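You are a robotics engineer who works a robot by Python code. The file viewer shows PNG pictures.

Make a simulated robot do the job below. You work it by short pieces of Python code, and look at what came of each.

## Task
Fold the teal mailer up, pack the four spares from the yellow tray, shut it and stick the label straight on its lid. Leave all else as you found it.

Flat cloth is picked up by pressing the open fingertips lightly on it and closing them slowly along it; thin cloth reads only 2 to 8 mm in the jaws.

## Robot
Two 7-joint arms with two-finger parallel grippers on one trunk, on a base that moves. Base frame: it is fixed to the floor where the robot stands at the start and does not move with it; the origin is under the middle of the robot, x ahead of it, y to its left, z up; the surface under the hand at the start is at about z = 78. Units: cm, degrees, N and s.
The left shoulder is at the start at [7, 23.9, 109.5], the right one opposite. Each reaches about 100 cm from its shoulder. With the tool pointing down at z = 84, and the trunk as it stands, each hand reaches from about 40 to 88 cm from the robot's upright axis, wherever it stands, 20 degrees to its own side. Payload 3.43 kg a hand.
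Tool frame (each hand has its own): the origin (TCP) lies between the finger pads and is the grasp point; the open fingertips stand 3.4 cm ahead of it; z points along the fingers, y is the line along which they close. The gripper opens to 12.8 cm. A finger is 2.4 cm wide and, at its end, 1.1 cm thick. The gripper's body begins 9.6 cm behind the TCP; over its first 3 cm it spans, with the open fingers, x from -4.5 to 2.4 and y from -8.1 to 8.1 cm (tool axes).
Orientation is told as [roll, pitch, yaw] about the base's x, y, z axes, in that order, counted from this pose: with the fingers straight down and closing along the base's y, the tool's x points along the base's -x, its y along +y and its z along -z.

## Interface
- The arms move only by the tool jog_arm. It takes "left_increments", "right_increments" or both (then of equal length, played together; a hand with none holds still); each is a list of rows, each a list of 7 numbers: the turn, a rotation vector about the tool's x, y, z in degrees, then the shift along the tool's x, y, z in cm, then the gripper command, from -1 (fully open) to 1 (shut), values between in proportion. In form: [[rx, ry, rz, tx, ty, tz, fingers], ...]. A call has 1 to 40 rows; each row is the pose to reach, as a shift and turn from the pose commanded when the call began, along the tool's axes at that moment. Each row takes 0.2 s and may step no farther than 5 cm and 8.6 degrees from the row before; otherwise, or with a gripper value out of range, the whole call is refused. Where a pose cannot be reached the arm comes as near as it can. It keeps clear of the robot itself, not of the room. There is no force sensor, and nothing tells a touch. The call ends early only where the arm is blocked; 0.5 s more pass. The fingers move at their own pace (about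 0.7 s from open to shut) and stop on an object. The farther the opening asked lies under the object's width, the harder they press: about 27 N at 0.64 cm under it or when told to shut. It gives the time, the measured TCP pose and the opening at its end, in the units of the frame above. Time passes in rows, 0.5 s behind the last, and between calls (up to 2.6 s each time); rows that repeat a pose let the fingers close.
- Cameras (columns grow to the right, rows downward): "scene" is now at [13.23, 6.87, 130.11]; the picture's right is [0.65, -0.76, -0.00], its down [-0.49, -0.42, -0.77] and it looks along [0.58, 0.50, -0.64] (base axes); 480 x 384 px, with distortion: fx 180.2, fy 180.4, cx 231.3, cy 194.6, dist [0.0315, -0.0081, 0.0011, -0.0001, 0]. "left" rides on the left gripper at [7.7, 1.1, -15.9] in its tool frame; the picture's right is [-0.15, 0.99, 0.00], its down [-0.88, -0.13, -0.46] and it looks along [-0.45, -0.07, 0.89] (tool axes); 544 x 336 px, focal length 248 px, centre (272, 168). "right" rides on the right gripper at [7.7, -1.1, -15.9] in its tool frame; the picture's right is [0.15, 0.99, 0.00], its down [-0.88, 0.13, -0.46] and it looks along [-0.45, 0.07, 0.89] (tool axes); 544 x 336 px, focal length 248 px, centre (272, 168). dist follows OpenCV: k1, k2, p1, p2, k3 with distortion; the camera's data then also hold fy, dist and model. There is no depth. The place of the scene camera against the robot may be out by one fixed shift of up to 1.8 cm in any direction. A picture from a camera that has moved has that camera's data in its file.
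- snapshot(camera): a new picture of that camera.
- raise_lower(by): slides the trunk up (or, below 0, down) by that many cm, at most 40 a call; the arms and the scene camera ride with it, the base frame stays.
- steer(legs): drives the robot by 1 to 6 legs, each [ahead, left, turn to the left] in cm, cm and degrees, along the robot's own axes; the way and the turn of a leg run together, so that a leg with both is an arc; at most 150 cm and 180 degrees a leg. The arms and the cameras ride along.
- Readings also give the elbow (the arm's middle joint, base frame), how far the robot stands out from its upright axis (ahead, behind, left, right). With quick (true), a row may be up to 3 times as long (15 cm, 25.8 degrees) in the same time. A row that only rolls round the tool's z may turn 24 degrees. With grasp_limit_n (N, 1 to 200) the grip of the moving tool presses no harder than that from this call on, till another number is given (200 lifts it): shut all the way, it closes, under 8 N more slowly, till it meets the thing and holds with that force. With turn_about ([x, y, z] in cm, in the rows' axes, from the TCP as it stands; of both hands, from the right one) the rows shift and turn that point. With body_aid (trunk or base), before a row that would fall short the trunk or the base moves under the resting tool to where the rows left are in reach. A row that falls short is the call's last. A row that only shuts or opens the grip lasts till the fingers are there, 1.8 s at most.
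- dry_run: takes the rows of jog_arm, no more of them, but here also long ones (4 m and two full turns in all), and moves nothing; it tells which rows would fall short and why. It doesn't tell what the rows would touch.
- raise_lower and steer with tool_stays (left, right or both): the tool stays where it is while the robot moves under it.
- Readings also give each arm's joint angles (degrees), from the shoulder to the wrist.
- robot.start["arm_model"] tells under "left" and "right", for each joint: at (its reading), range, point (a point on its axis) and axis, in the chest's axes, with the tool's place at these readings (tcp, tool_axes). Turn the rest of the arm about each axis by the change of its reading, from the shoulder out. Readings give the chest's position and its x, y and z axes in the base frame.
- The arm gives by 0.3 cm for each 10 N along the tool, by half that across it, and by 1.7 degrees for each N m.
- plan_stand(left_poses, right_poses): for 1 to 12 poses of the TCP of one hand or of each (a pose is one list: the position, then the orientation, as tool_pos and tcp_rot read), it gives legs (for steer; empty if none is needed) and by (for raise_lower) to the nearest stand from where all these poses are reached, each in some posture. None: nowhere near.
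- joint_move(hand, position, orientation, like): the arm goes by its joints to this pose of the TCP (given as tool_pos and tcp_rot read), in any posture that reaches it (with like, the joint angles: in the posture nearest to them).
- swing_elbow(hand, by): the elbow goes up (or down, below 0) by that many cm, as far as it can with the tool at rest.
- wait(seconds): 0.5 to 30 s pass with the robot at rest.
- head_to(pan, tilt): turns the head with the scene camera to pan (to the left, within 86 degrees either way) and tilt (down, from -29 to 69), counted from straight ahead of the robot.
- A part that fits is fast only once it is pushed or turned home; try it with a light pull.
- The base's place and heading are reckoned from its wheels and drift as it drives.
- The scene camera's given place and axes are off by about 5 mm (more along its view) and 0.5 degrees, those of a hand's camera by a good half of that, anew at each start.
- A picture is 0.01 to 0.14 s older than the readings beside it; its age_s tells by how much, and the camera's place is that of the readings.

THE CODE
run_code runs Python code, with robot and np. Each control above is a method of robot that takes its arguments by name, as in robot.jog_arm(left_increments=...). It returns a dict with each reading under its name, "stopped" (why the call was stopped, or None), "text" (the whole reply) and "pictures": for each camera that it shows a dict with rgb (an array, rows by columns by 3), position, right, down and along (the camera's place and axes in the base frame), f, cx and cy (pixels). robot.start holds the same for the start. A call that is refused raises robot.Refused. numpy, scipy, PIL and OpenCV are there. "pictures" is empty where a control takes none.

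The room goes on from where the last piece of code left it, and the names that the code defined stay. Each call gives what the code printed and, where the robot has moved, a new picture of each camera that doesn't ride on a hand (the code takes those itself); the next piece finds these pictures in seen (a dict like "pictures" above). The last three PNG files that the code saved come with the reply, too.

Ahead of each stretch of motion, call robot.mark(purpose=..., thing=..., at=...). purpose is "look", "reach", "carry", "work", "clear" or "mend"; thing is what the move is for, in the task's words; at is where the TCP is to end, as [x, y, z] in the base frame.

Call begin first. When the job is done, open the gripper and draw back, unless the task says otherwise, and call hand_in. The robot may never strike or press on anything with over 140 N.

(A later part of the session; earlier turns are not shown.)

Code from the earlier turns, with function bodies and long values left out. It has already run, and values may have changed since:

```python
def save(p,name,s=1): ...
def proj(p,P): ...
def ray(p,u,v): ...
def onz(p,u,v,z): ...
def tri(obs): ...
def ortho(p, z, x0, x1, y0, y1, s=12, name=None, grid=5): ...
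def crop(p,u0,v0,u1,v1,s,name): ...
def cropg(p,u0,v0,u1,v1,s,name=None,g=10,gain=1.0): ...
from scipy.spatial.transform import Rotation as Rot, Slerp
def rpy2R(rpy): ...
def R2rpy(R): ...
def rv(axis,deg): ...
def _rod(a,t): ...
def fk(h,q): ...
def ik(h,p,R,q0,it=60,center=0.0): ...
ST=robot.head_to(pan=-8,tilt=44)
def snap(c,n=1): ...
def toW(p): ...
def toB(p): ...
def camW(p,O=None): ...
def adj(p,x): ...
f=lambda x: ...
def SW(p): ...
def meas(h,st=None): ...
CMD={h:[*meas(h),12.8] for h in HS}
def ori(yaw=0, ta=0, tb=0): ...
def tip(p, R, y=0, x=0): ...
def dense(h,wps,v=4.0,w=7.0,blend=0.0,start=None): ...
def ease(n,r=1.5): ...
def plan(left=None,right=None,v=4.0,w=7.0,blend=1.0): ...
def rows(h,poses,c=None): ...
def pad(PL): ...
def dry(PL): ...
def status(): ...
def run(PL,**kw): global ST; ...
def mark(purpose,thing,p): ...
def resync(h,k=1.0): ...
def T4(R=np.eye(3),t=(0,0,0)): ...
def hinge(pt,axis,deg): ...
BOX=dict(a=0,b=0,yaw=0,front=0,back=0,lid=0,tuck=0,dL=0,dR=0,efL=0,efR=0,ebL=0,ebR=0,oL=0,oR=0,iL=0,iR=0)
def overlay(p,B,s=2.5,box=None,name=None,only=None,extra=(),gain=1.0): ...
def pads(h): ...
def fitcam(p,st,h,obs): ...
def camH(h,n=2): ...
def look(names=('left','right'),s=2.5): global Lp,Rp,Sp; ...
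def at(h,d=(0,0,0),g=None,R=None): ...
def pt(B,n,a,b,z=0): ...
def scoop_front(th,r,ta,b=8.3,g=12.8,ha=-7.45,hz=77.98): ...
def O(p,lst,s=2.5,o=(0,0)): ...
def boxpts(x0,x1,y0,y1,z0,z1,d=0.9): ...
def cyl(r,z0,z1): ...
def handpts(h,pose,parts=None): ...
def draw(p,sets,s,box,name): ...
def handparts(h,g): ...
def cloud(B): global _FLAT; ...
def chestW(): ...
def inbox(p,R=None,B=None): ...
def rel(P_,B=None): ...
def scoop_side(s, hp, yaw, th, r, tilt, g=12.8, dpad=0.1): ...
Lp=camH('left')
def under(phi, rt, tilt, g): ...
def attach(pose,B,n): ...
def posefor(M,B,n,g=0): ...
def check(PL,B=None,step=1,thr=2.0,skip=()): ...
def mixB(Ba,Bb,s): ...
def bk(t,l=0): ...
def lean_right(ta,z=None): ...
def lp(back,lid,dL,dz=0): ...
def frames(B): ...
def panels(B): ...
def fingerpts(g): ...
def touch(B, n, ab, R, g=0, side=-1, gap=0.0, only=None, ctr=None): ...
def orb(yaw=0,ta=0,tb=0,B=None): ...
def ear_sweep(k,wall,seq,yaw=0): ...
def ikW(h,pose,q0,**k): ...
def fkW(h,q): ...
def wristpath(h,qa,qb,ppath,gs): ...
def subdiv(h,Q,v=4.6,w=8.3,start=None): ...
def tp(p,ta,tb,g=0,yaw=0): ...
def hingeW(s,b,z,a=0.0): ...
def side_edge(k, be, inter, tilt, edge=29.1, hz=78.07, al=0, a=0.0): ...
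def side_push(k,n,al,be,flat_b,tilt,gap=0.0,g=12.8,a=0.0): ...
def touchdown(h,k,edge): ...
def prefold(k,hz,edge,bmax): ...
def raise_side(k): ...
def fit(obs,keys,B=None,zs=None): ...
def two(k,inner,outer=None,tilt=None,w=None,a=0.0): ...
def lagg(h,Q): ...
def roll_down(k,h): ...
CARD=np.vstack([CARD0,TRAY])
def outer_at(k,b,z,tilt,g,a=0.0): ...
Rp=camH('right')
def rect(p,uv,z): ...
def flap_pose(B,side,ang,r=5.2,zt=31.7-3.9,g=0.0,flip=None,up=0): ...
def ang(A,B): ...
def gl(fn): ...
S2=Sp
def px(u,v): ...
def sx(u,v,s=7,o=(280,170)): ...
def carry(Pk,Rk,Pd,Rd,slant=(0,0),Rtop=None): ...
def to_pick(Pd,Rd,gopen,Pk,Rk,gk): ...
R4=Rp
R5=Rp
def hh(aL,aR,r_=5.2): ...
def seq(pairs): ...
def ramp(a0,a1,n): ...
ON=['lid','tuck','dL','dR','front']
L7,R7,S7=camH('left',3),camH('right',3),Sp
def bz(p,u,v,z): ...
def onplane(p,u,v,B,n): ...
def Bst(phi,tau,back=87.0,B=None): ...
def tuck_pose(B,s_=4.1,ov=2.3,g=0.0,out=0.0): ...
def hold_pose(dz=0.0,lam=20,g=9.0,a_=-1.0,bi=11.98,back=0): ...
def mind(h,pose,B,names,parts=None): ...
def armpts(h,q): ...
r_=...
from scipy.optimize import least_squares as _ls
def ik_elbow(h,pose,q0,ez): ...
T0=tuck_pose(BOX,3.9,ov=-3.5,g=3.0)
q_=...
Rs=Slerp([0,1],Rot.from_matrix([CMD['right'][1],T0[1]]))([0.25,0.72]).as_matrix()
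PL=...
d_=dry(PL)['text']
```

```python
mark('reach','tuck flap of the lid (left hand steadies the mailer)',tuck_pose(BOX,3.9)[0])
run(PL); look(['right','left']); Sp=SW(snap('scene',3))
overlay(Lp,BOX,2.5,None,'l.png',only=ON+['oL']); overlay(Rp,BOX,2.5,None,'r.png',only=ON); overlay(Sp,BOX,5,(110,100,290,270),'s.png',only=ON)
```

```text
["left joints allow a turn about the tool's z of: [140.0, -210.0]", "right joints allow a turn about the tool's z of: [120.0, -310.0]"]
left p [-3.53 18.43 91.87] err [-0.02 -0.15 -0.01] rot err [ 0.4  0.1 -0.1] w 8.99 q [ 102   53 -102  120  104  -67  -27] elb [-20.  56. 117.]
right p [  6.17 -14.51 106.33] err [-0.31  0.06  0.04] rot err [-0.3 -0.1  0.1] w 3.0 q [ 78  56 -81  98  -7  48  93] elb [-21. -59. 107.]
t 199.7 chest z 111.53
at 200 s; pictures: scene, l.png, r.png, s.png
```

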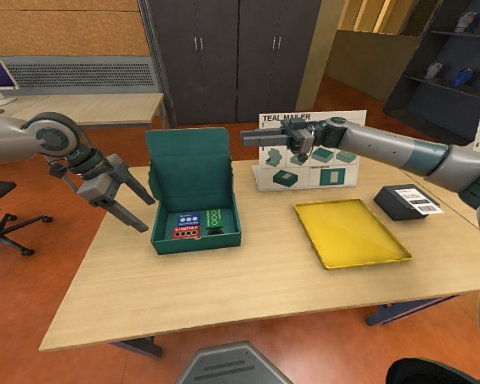

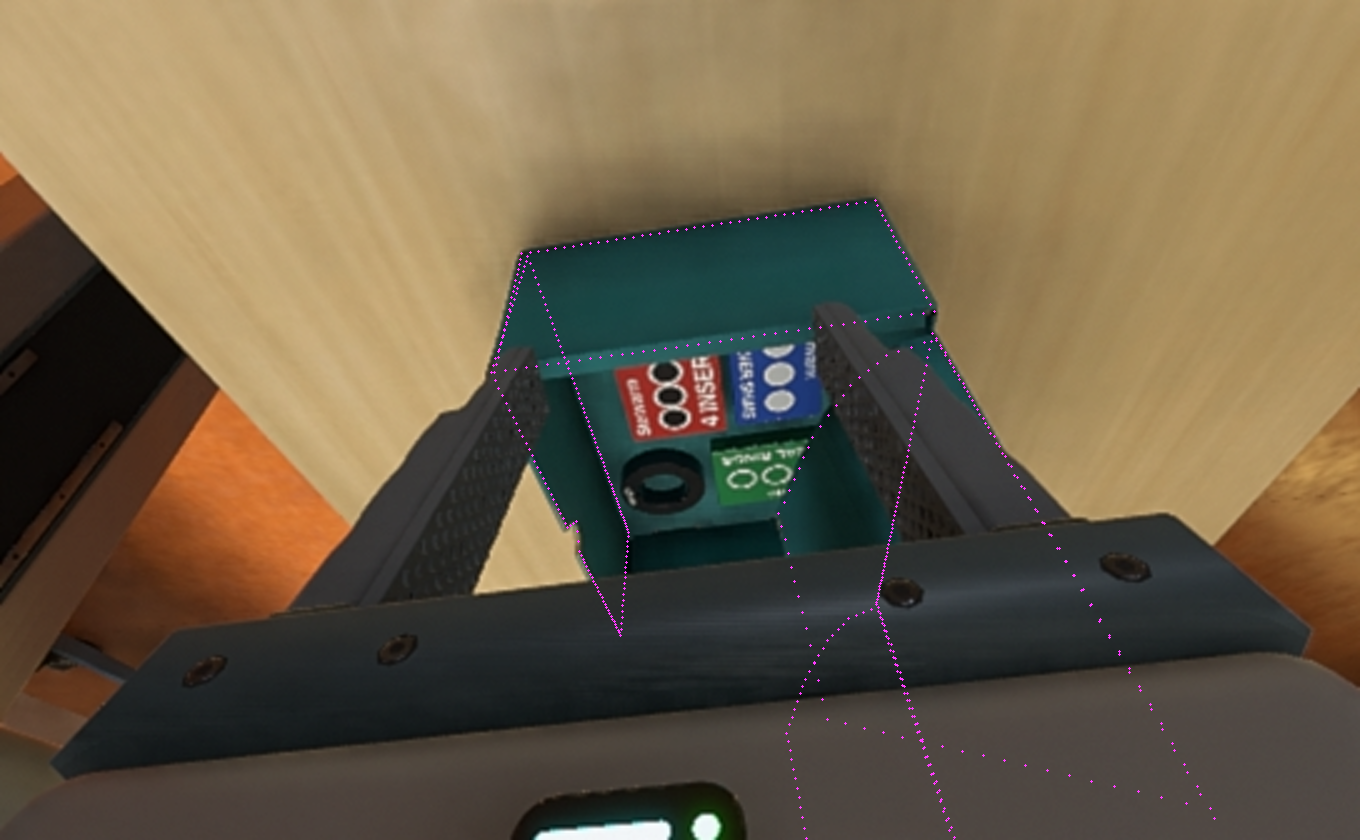

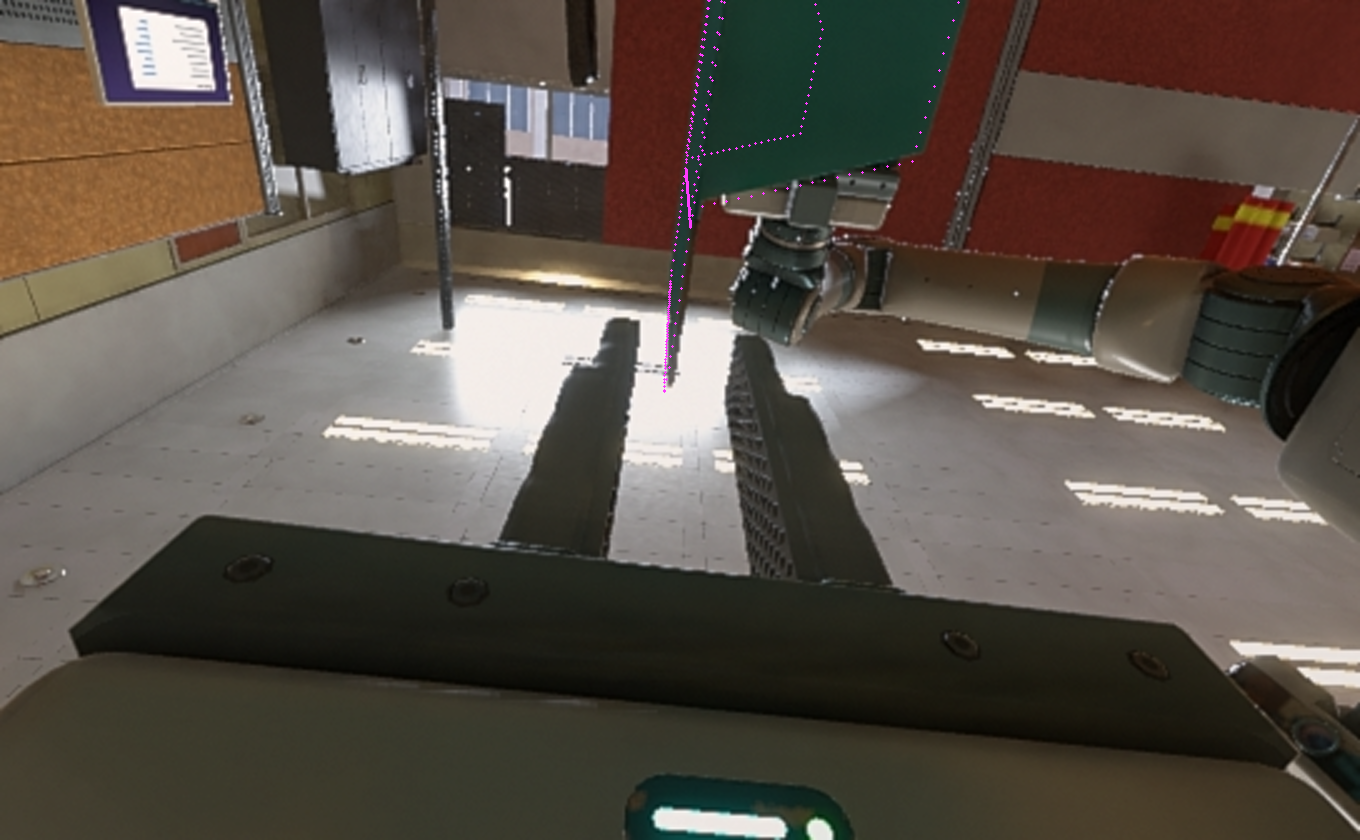

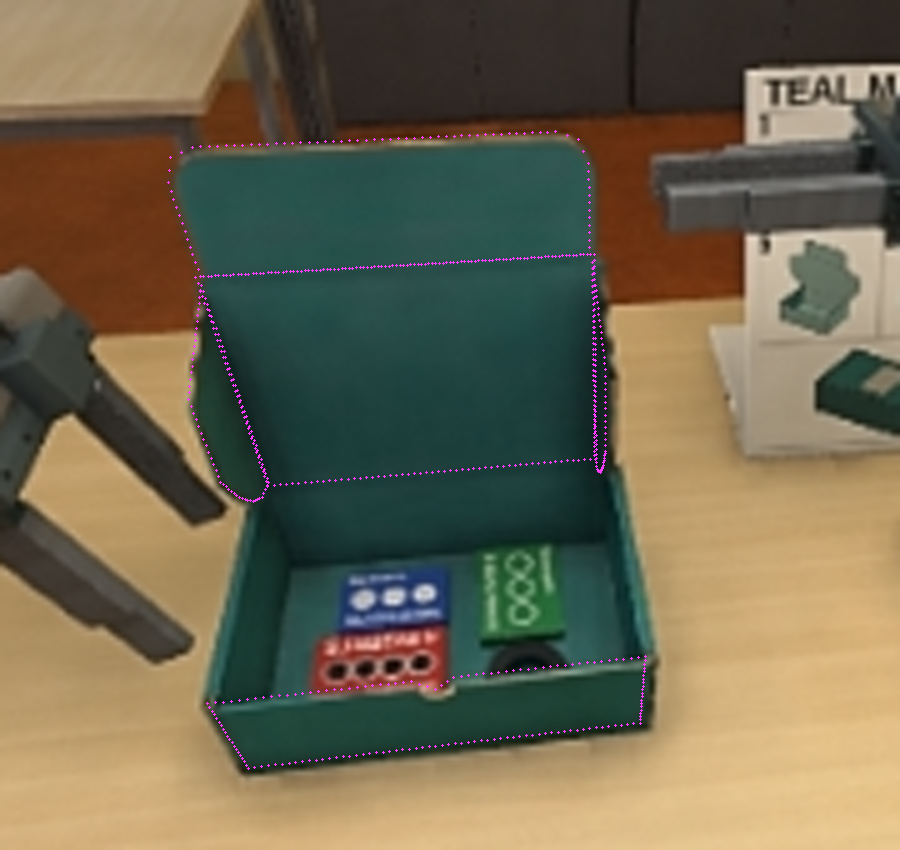

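```python
R8,L8=camH('right',3),camH('left',3)
cropg(R8,255,45,385,165,9,'a.png',10,gain=1.8)
def onb(p,u,v,b_):
    o_=rel(p['position']); X_=rel(onz(p,u,v,p['position'][2]+5)); d=X_-o_
    t_=(b_-o_[1])/d[1]; return np.round(o_+t_*d,2)
cropg(L8,190,70,390,170,6,'b.png',10,gain=1.5)
```

```text
at 200 s; pictures: a.png, b.png
```

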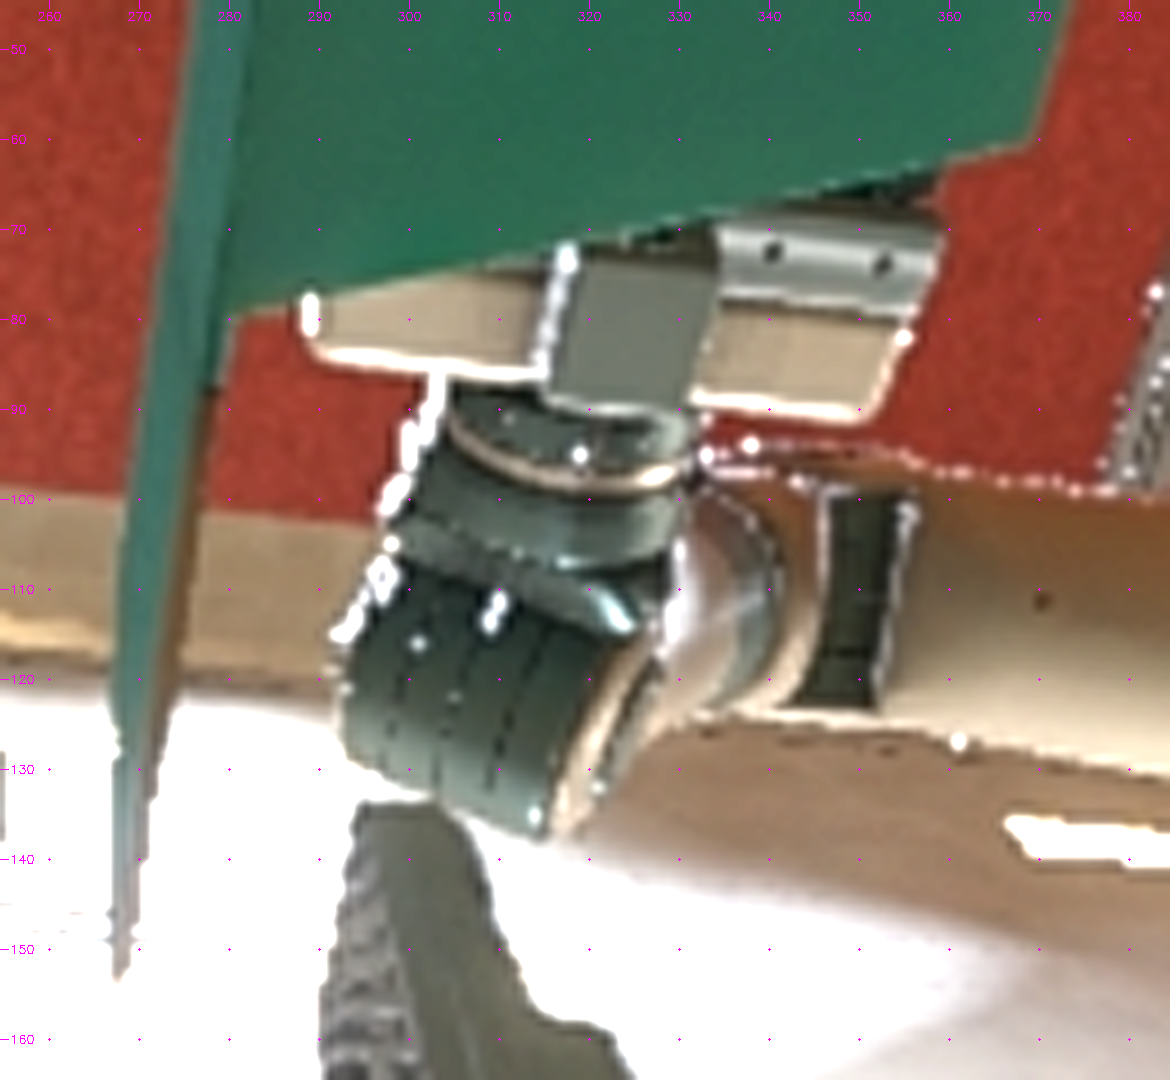

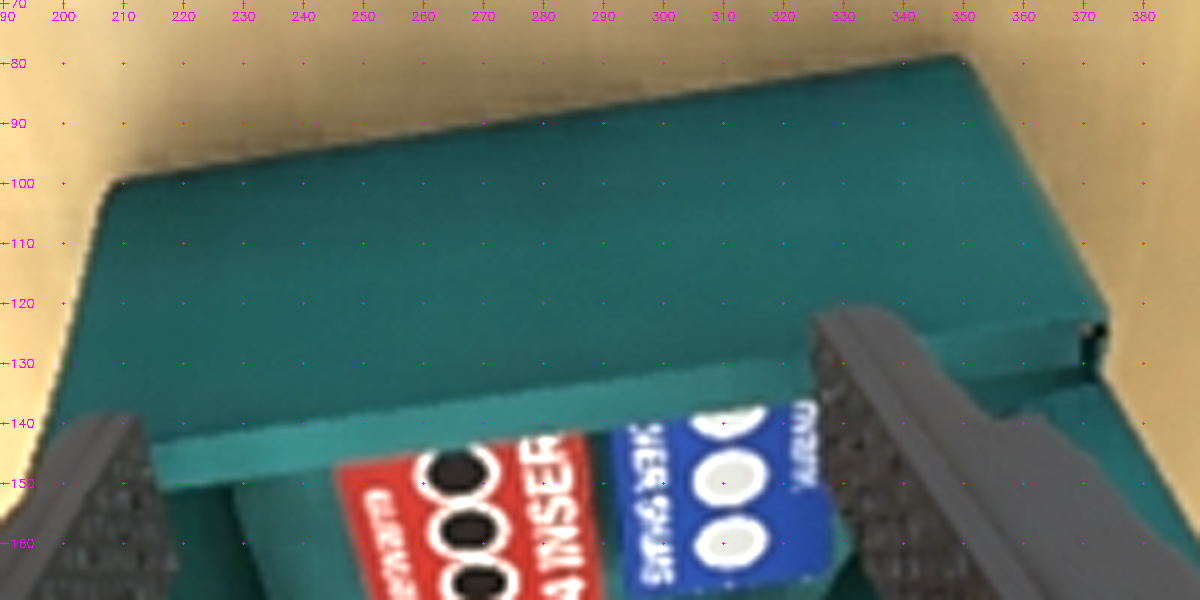

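```python
def onb(p,u,v,b_):
    o_=np.array(p['position']); d=p['along']+p['right']*(u-p['cx'])/p['f']+p['down']*(v-p['cy'])/p['f']
    o2=rel(o_); d2=rel(o_+d)-o2
    return np.round(o2+(b_-o2[1])/d2[1]*d2,2)
print('check',onb(R8,*proj(R8,inbox([5,-11.4,100])),-11.4))
print('flap root',onb(R8,280.5,79.7,-11.5),'flap outer',onb(R8,369,60.5,-11.5),'crease',onb(R8,278,88,-11.3),'tip',onb(R8,267.8,153.5,-10.0),onb(R8,267.8,153.5,-10.5),'edge',onb(R8,273,121,-11.1))
print('tuck tip tri',rel(tri([(R8,267.8,153.5),(R7,263,124)])[0]),tri([(R8,267.8,153.5),(R7,263,124)])[1])
print('lid corner tri',rel(tri([(R8,279,88),(R7,284.5,90.5),(L7,6.5,257)])[0]))
print('left wall outer top edge', [np.round(rel(tri([(L8,*a),(L7,*b)])[0]),2) for a,b in [((373.5,122),(286,145))]],[bz(L8,u,v,86.5) for u,v in [(215,143.5),(320,129),(215,151),(320,136.5)]])
print([bz(L8,u,v,78.1) for u,v in [(209,99.5),(349,78.5)]])
```

```text
check [  5.  -11.4 100. ]
flap root [  8.67 -11.5  101.42] flap outer [  1.53 -11.5   99.1 ] crease [  8.79 -11.3  102.16] tip [  9.   -10.   109.09] [  9.02 -10.5  108.87] edge [  8.89 -11.1  105.23]
tuck tip tri [  9.08 -10.47 108.86] [array([-0.5, -0.3]), array([0.1, 1.8])]
lid corner tri [  8.83 -11.57 102.23]
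left wall outer top edge [array([ 8.18, 12.64, 86.44])] [array([-6.4 , 12.72, 86.5 ]), array([ 3.4 , 12.72, 86.5 ]), array([-6.69, 11.79, 86.5 ]), array([ 3.41, 11.82, 86.5 ])]
[array([-8.13, 12.48, 78.1 ]), array([ 8.22, 12.46, 78.1 ])]
at 200 s; pictures: none, as the robot has not moved
```

```python
LL=15.85
def lidpts(phi,tau,back):
    H_=np.array([8.1+8.15*np.cos(np.radians(back)),78.25+8.15*np.sin(np.radians(back))])
    C_=H_+LL*np.array([-np.cos(np.radians(phi)),np.sin(np.radians(phi))])
    t_=np.array([-np.cos(np.radians(phi-tau)),np.sin(np.radians(phi-tau))])
    return H_,C_,t_
def tpose(phi,tau,back,s_=3.8,ov=2.1,g=0.0,out=0.0):
    H_,C_,t_=lidpts(phi,tau,back); n_=np.array([t_[1],-t_[0]])   # outward normal
    G_=C_+s_*t_+out*n_
    Rb=Rot.from_euler('z',BOX['yaw'],degrees=True).as_matrix()
    ea=Rb@np.array([t_[0],0,t_[1]]); eb=Rb@np.array([0,1,0.])
    return [inbox([G_[0],-(11.05-ov)-3.4,G_[1]]),np.column_stack([-ea,np.cross(eb,-ea),eb]),g]
BOX.update(back=88.3,lid=0.1)
G0=tpose(91.6,0,88.3,g=2.4); print(G0[0],rel(G0[0]))
HP=hold_pose(dz=-0.3,bi=11.98); HP[0]=HP[0]+[0,0.1,0]
PL=plan(right=[(G0[0]+[0.12,0,0],G0[1],2.4)],left=[(HP[0]-0.8*HP[1][:,2],HP[1],9.0),(HP[0],HP[1],9.0,0.5)],v=2.0)
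n_=max(len(PL['left']),len(PL['right'])); PL=pad(PL) or PL
PL['right']+=[[G0[0]+[0.12,0,0],G0[1],0.0]]; PL['left']+=[PL['left'][-1]]
print(len(PL['left']),len(PL['right']))
mark('reach','tuck flap of the lid (left hand steadies the mailer)',G0[0])
run(PL); look(['right','left']); Sp=SW(snap('scene',3))
overlay(Lp,BOX,2.5,None,'l.png',only=ON+['oL']); overlay(Rp,BOX,2.5,None,'r.png',only=ON); overlay(Sp,BOX,5,(110,100,290,270),'s.png',only=ON)
```

```text
[  6.18  -8.96 106.04] [  8.89 -12.35 106.04]
5 5
["left joints allow a turn about the tool's z of: [140.0, -200.0]", "right joints allow a turn about the tool's z of: [130.0, -310.0]"]
left p [-3.5  18.02 89.29] err [0.02 0.19 0.06] rot err [ 0.2 -0.   0. ] w 8.99 q [ 100   52 -103  120  101  -65  -26] elb [-20.  55. 116.]
right p [  5.99  -9.1  105.97] err [-0.32 -0.14 -0.07] rot err [-0.3  0.2 -0. ] w 0.21 q [ 78  52 -81 101  -9  41  93] elb [-19. -56. 106.]
t 201.3 chest z 111.53
at 201 s; pictures: scene, l.png, r.png, s.png
```

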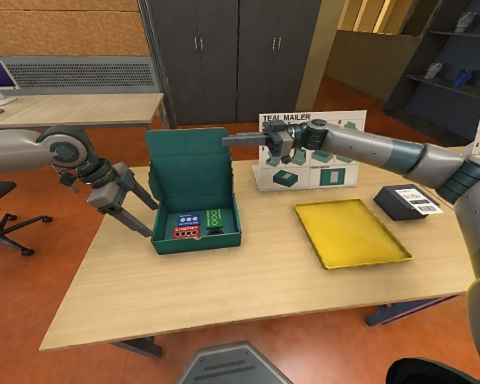

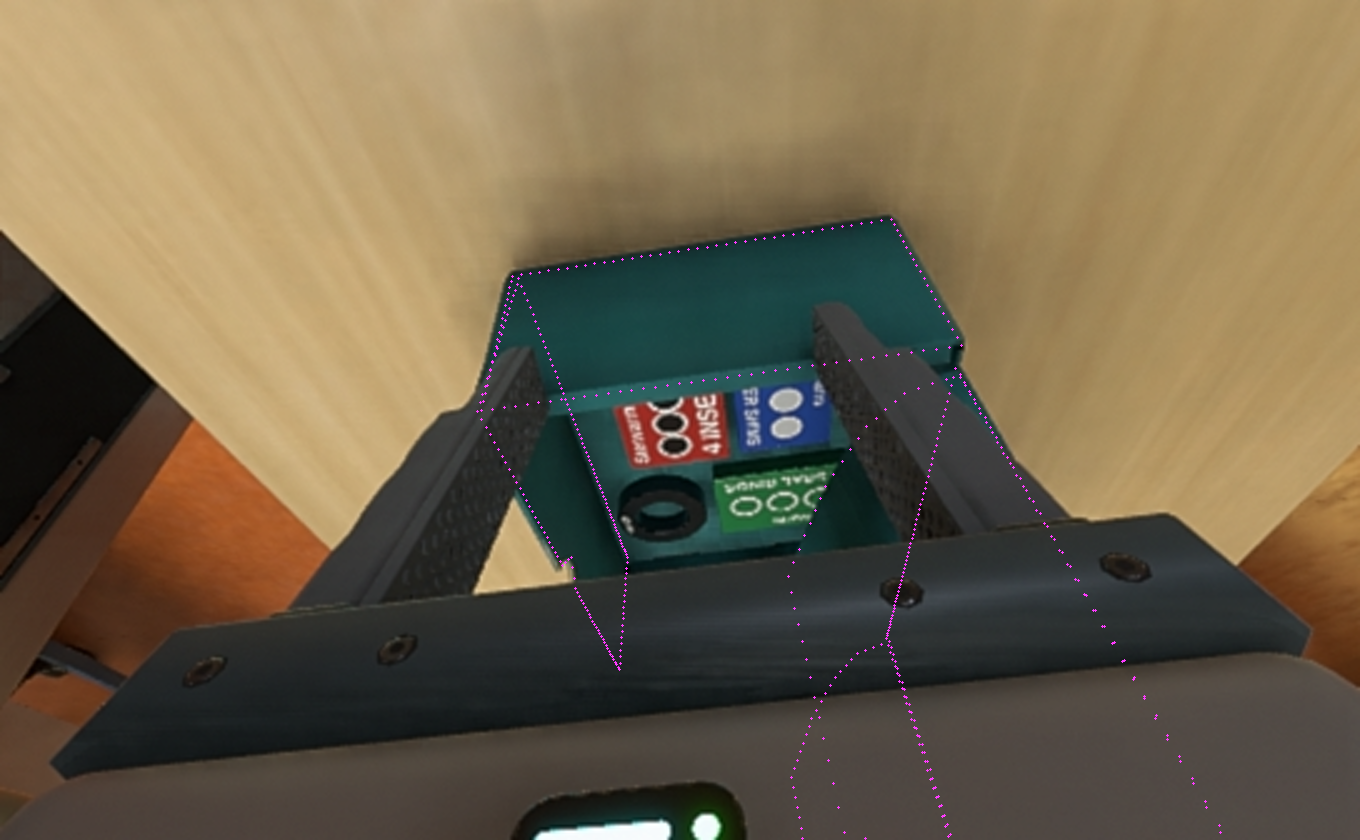

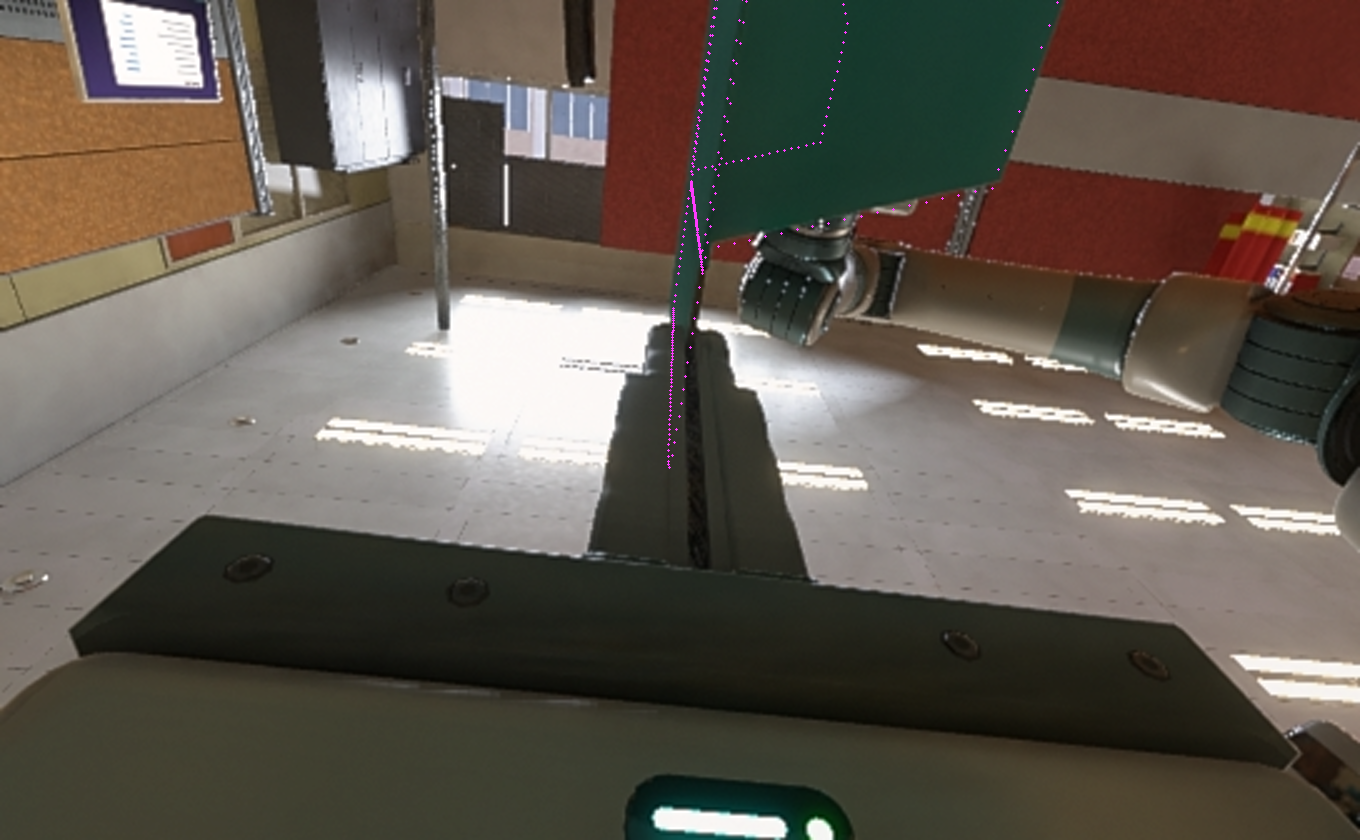

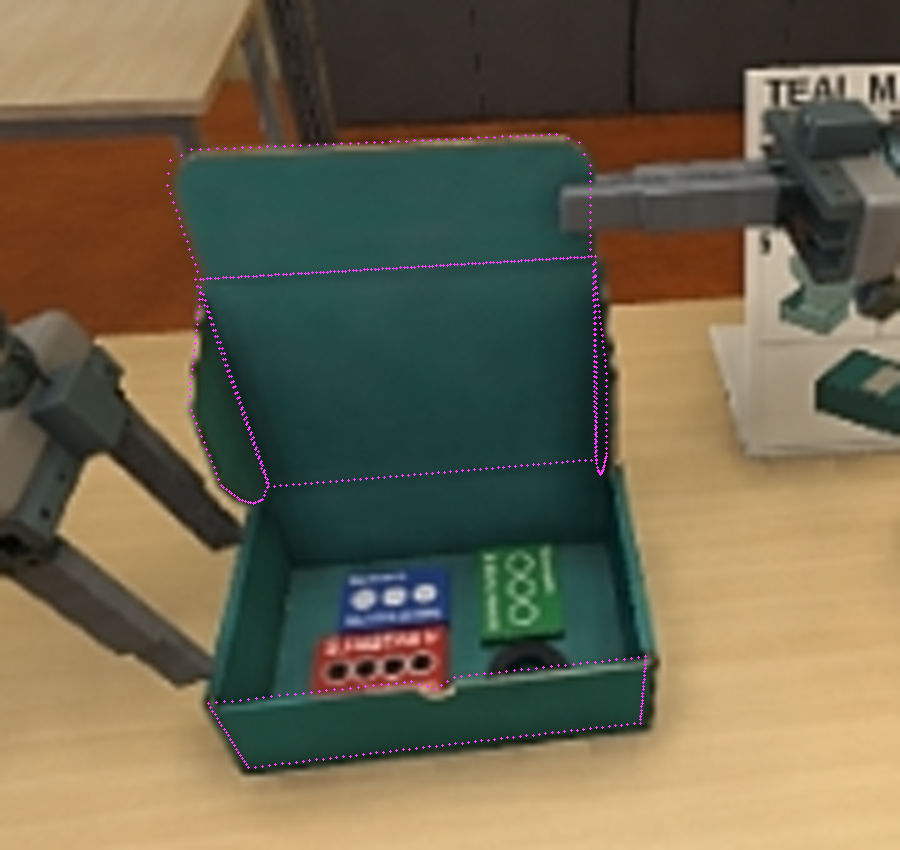

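```python
def arc(keys,n):
    K_=np.array(keys,float); rot_=np.r_[0,np.cumsum(np.abs(np.diff(K_[:,1]-K_[:,0])))]
    u_=ramp(0,rot_[-1],n)
    return [tuple(np.interp(x,rot_,K_[:,j]) for j in range(3)) for x in u_]
AR=arc([(91.6,0,88.3),(80,16,88),(65,42,87.3),(55,59,87)],14)
HP2=[HP[0]+[0,-0.25,-0.2],HP[1],9.0]
PL={'right':[tpose(91.6,0,88.3)]+[tpose(*k_) for k_ in AR]}; PL['left']=[HP2]*len(PL['right'])
d_=dry(PL)['text']; print(d_[:80])
if 'every row' in d_:
    mark('work','lid and tuck flap, folded down',PL['right'][-1][0])
    run(PL)
B_=Bst(55,59,87)
look(['right','left']); Sp=SW(snap('scene',3))
overlay(Lp,B_,2.5,None,'l.png',only=ON+['oL']); overlay(Rp,B_,2.5,None,'r.png',only=ON+['oR']); overlay(Sp,B_,5,(110,100,290,270),'s.png',only=ON)
```

```text
15 rows; every row is in reach
every row is in reach
["left joints allow a turn about the tool's z of: [140.0, -200.0]", "right joints allow a turn about the tool's z of: [240.0, -220.0]"]
left p [-3.59 17.74 89.28] err [-0.07  0.17  0.25] rot err [ 0.2  0.1 -0.2] w 8.98 q [ 100   52 -103  120  101  -65  -26] elb [-20.  55. 116.]
right p [-7.58 -9.01 99.07] err [-0.52 -0.14 -0.04] rot err [ 0.1 -0.2 -0.5] w 0.21 q [ 45  58 -55 124 -34  32  12] elb [-28. -59.  96.]
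t 204.9 chest z 111.46
at 205 s; pictures: scene, l.png, r.png, s.png
```

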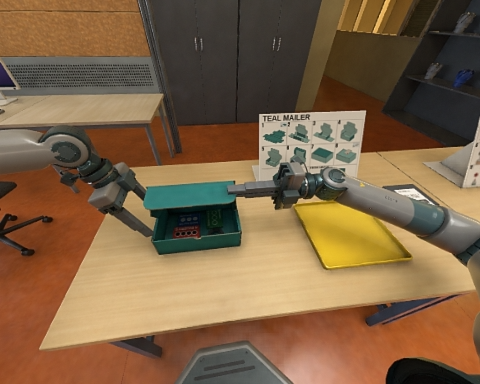

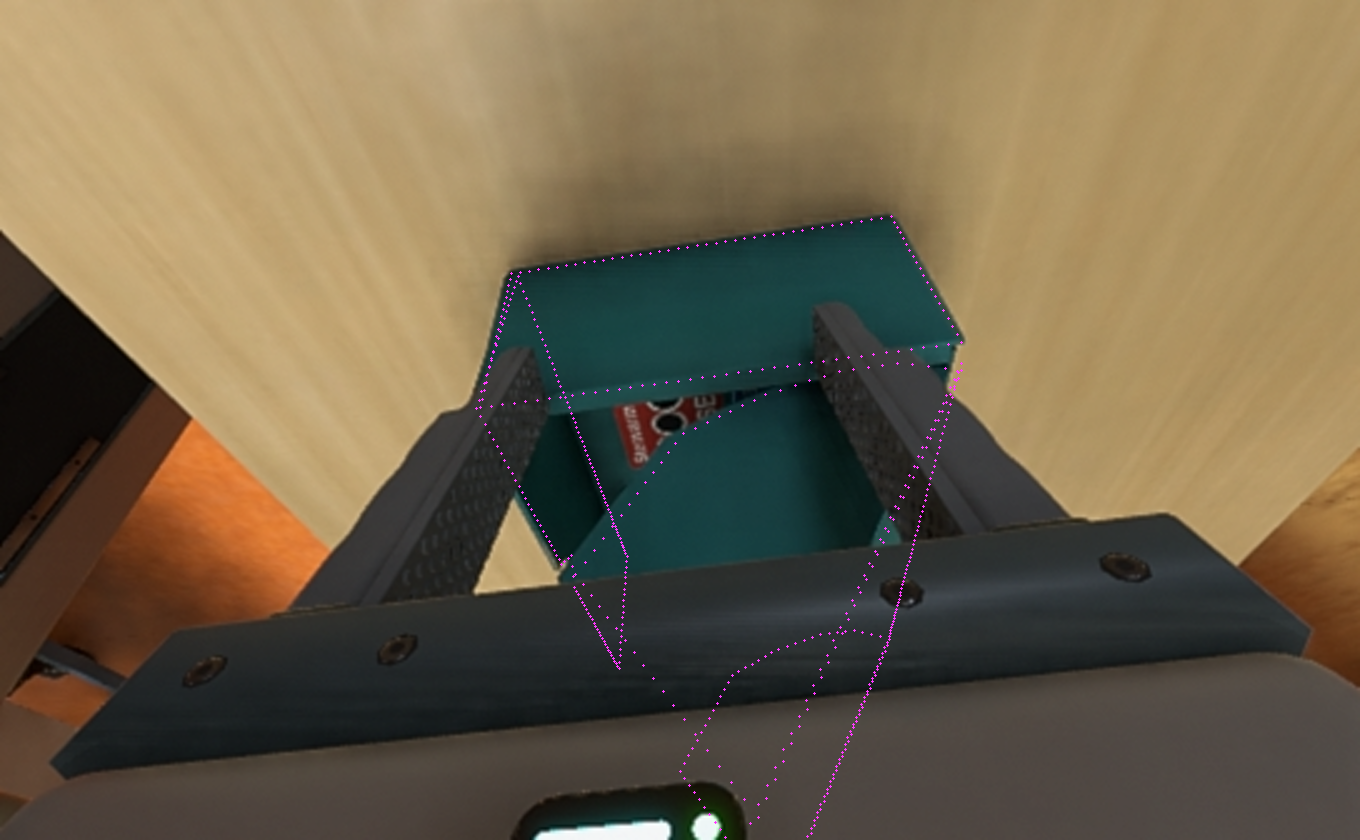

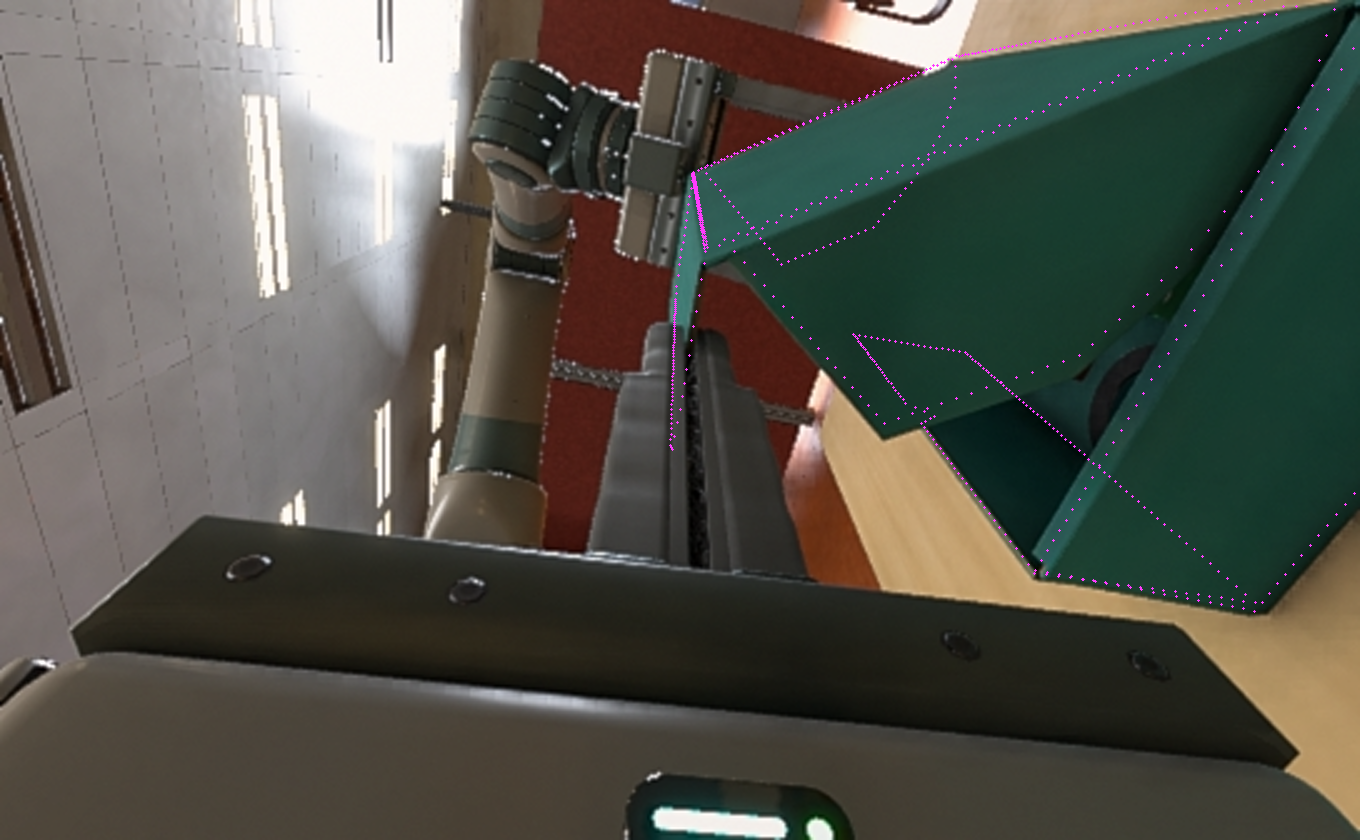

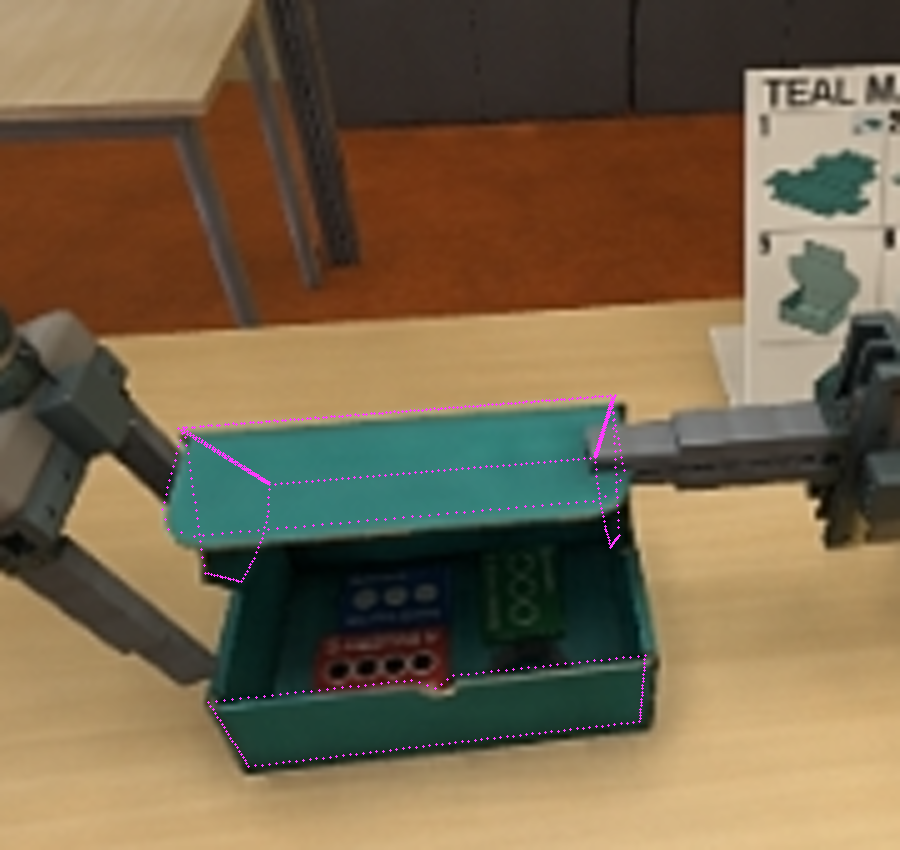

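```python
mark('work','lid and tuck flap (elbow up, to clear the table)',CMD['right'][0])
r_=robot.swing_elbow(hand='right',by=13)
print(r_['stopped'],r_['text'][:200])
ST.update({k_:v_ for k_,v_ in r_.items()}); status()
q_=np.array(ST['right_joint angles'],float)
for phi,tau in [(40,88),(28,99),(21,98)]:
    q_=ikW('right',tpose(phi,tau,86.5),q_)[0]; print(phi,q_.round(0),fkW('right',q_)[2][3:6].round(0).tolist())
```

```text
None time_s: 207.0
left_tool_pos: [57.22, 68.7, 89.28]
left_tcp_rot: [-0.1, -19.7, -77.8]
left_width: 8.99
left_joint angles: [99.7, 51.9, -102.9, 120.3, 100.9, -64.4, -25.6]
left_elbow: [32.92, 101.86, 11
left p [-3.59 17.73 89.28] err [-0.07  0.16  0.25] rot err [0.3 0.1 0. ] w 8.99 q [ 100   52 -103  120  101  -64  -26] elb [-20.  55. 116.]
right p [-7.58 -9.04 99.03] err [-0.51 -0.17 -0.08] rot err [ 0.1 -0.2 -0.4] w 0.21 q [  85   62 -106  124   17   28  -38] elb [-25. -61. 109.]
t 207.0 chest z 111.89
40 [ 68.  61. -94. 122.   4.  28. -77.] [[-26.0, -60.0, 103.0], [-19.0, -53.0, 99.0], [-9.0, -32.0, 94.0]]
28 [ 58.  60. -87. 120.  -2.  29. -98.] [[-27.0, -60.0, 99.0], [-20.0, -52.0, 95.0], [-10.0, -32.0, 90.0]]
21 [  54.   59.  -85.  119.   -4.   30. -105.] [[-27.0, -60.0, 98.0], [-20.0, -52.0, 94.0], [-10.0, -32.0, 88.0]]
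at 207 s; pictures: scene
```

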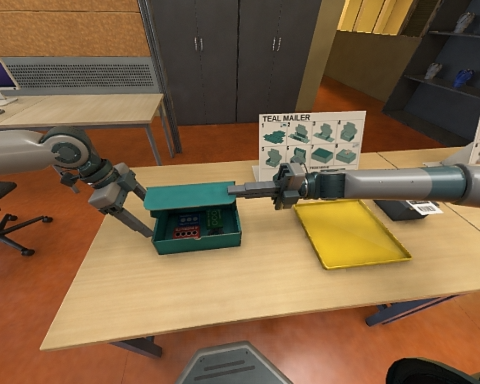

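```python
AR=arc([(55,59,87),(42,84,86.8),(34,96,86.5),(29,98.5,86.5)],11)
OFF=np.array([0.4,0.12,0.05])
Q=[tpose(*k_) for k_ in AR]
for i,q in enumerate(Q): q[0]=q[0]+OFF*min(1,(i+1)/6)
PL={'right':Q}
d_=dry(PL)['text']; print(d_[:80])
if 'every row' in d_:
    mark('work','tuck flap, brought over the front wall',Q[-1][0])
    run(PL)
B_=Bst(29,98.5,86.5)
look(['right','left']); Sp=SW(snap('scene',3))
overlay(Lp,B_,2.5,None,'l.png',only=ON+['oL']); overlay(Rp,B_,2.5,None,'r.png',only=ON+['oR']); overlay(Sp,B_,6,(130,160,290,270),'s.png',only=ON)
```

```text
11 rows; every row is in reach
every row is in reach
["right joints allow a turn about the tool's z of: [320.0, -140.0]"]
left p [-3.55 17.71 89.3 ] err [-0.03  0.14  0.27] rot err [ 0.4 -0.1  0.4] w 8.99 q [ 100   52 -103  120  101  -64  -25] elb [-20.  55. 116.]
right p [-9.36 -8.96 90.86] err [-0.46 -0.23  0.3 ] rot err [0.1 0.6 0.2] w 0.21 q [ 57  61 -85 121  -4  30 -93] elb [-27. -60.  99.]
t 209.7 chest z 111.66
at 210 s; pictures: scene, l.png, r.png, s.png
```

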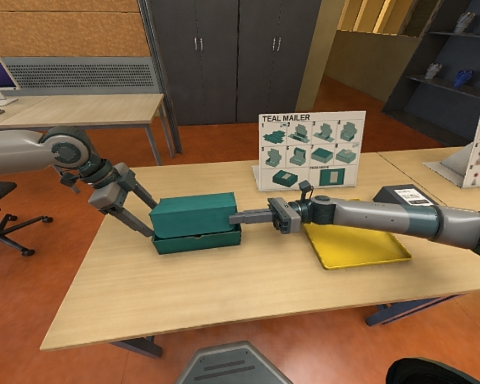

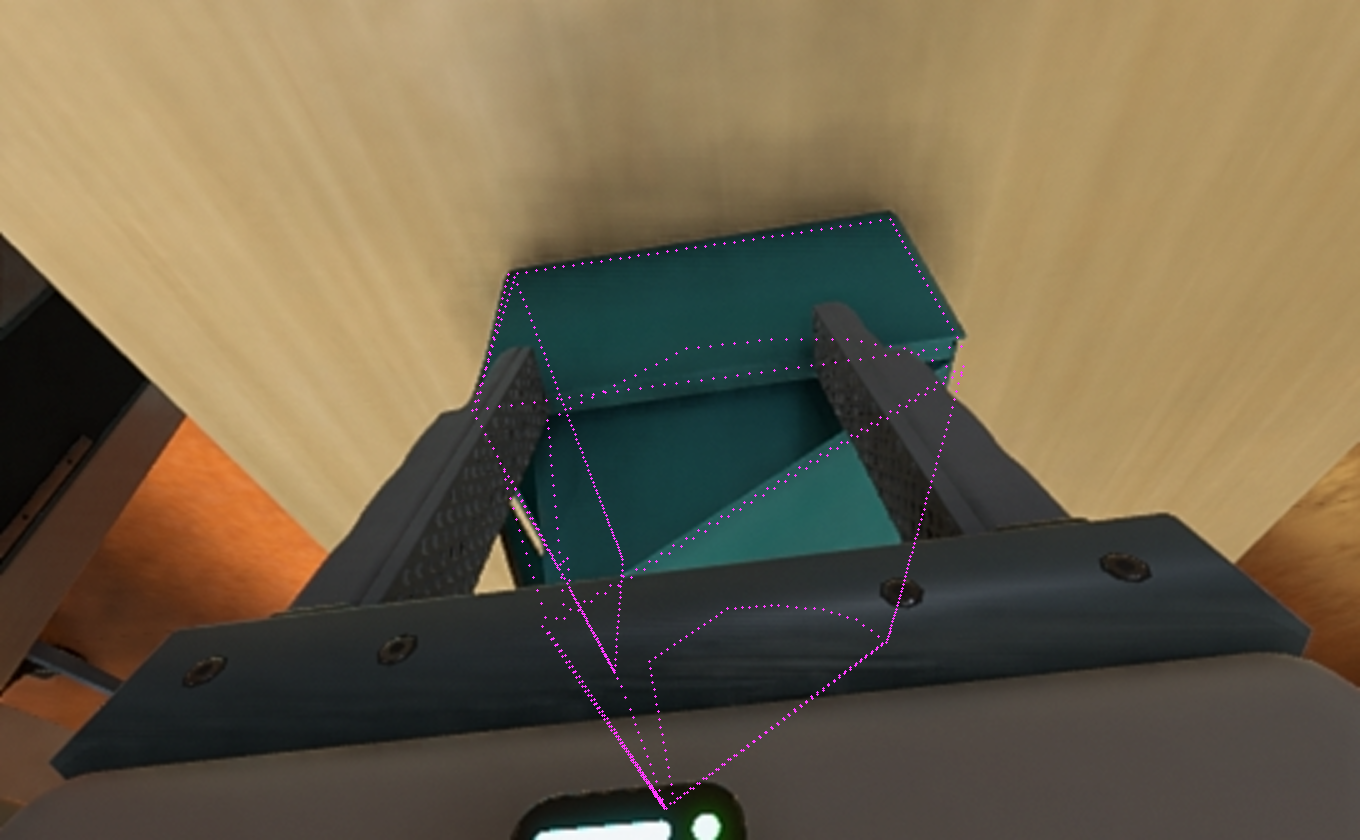

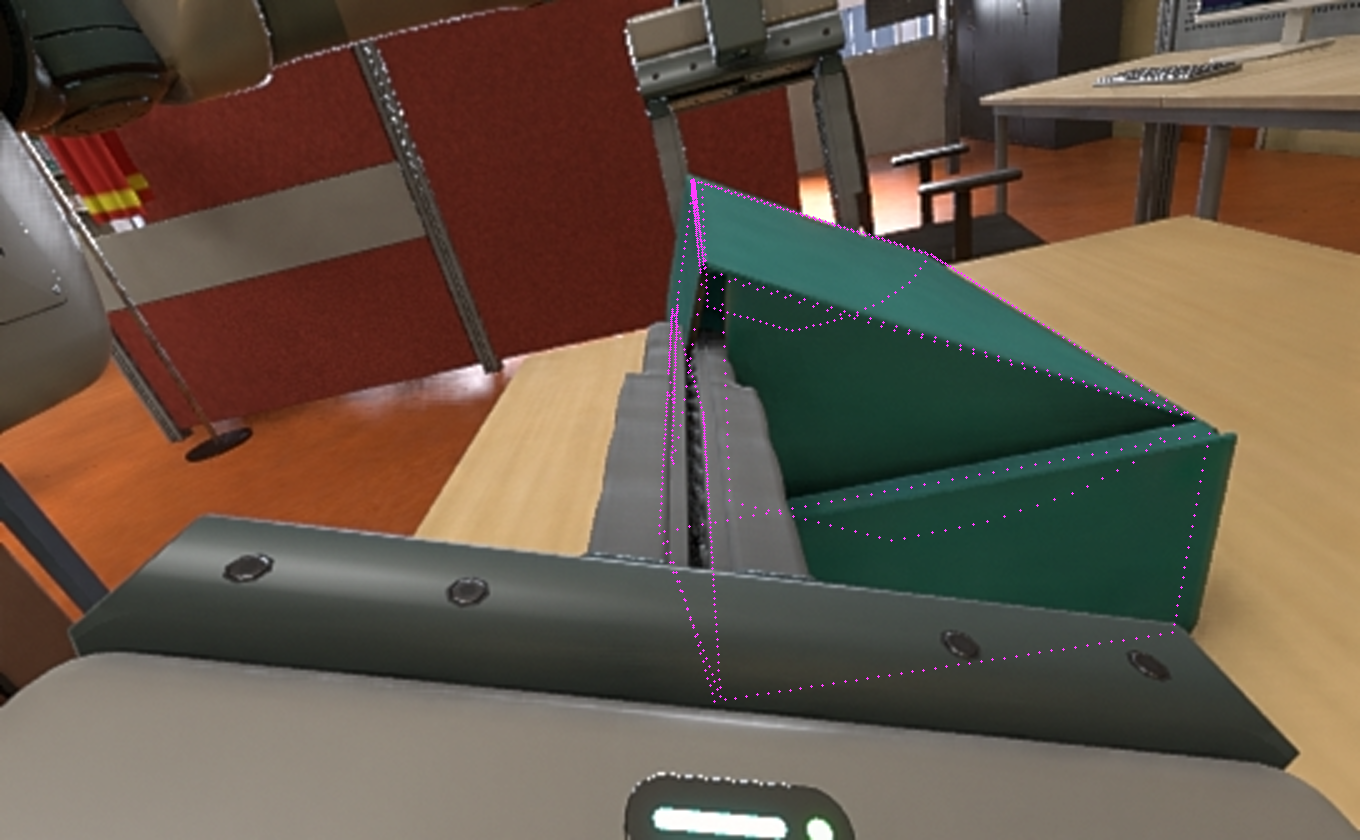

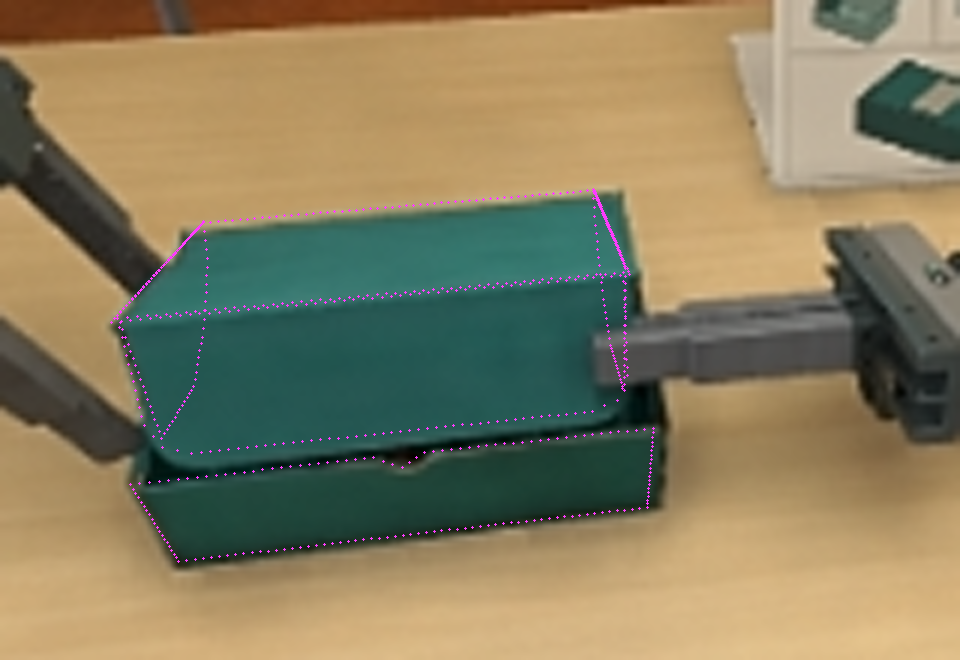

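```python
L9,R9,S9=camH('left',4),camH('right',3),SW(snap('scene',5))
cropg(L9,180,140,260,245,10,'a.png',10,gain=2.2)
cropg(S9,145,205,255,258,11,'b.png',10,gain=1.6)
cropg(R9,255,60,335,165,10,'c.png',10,gain=2.0)
```

```text
at 210 s; pictures: a.png, b.png, c.png
```

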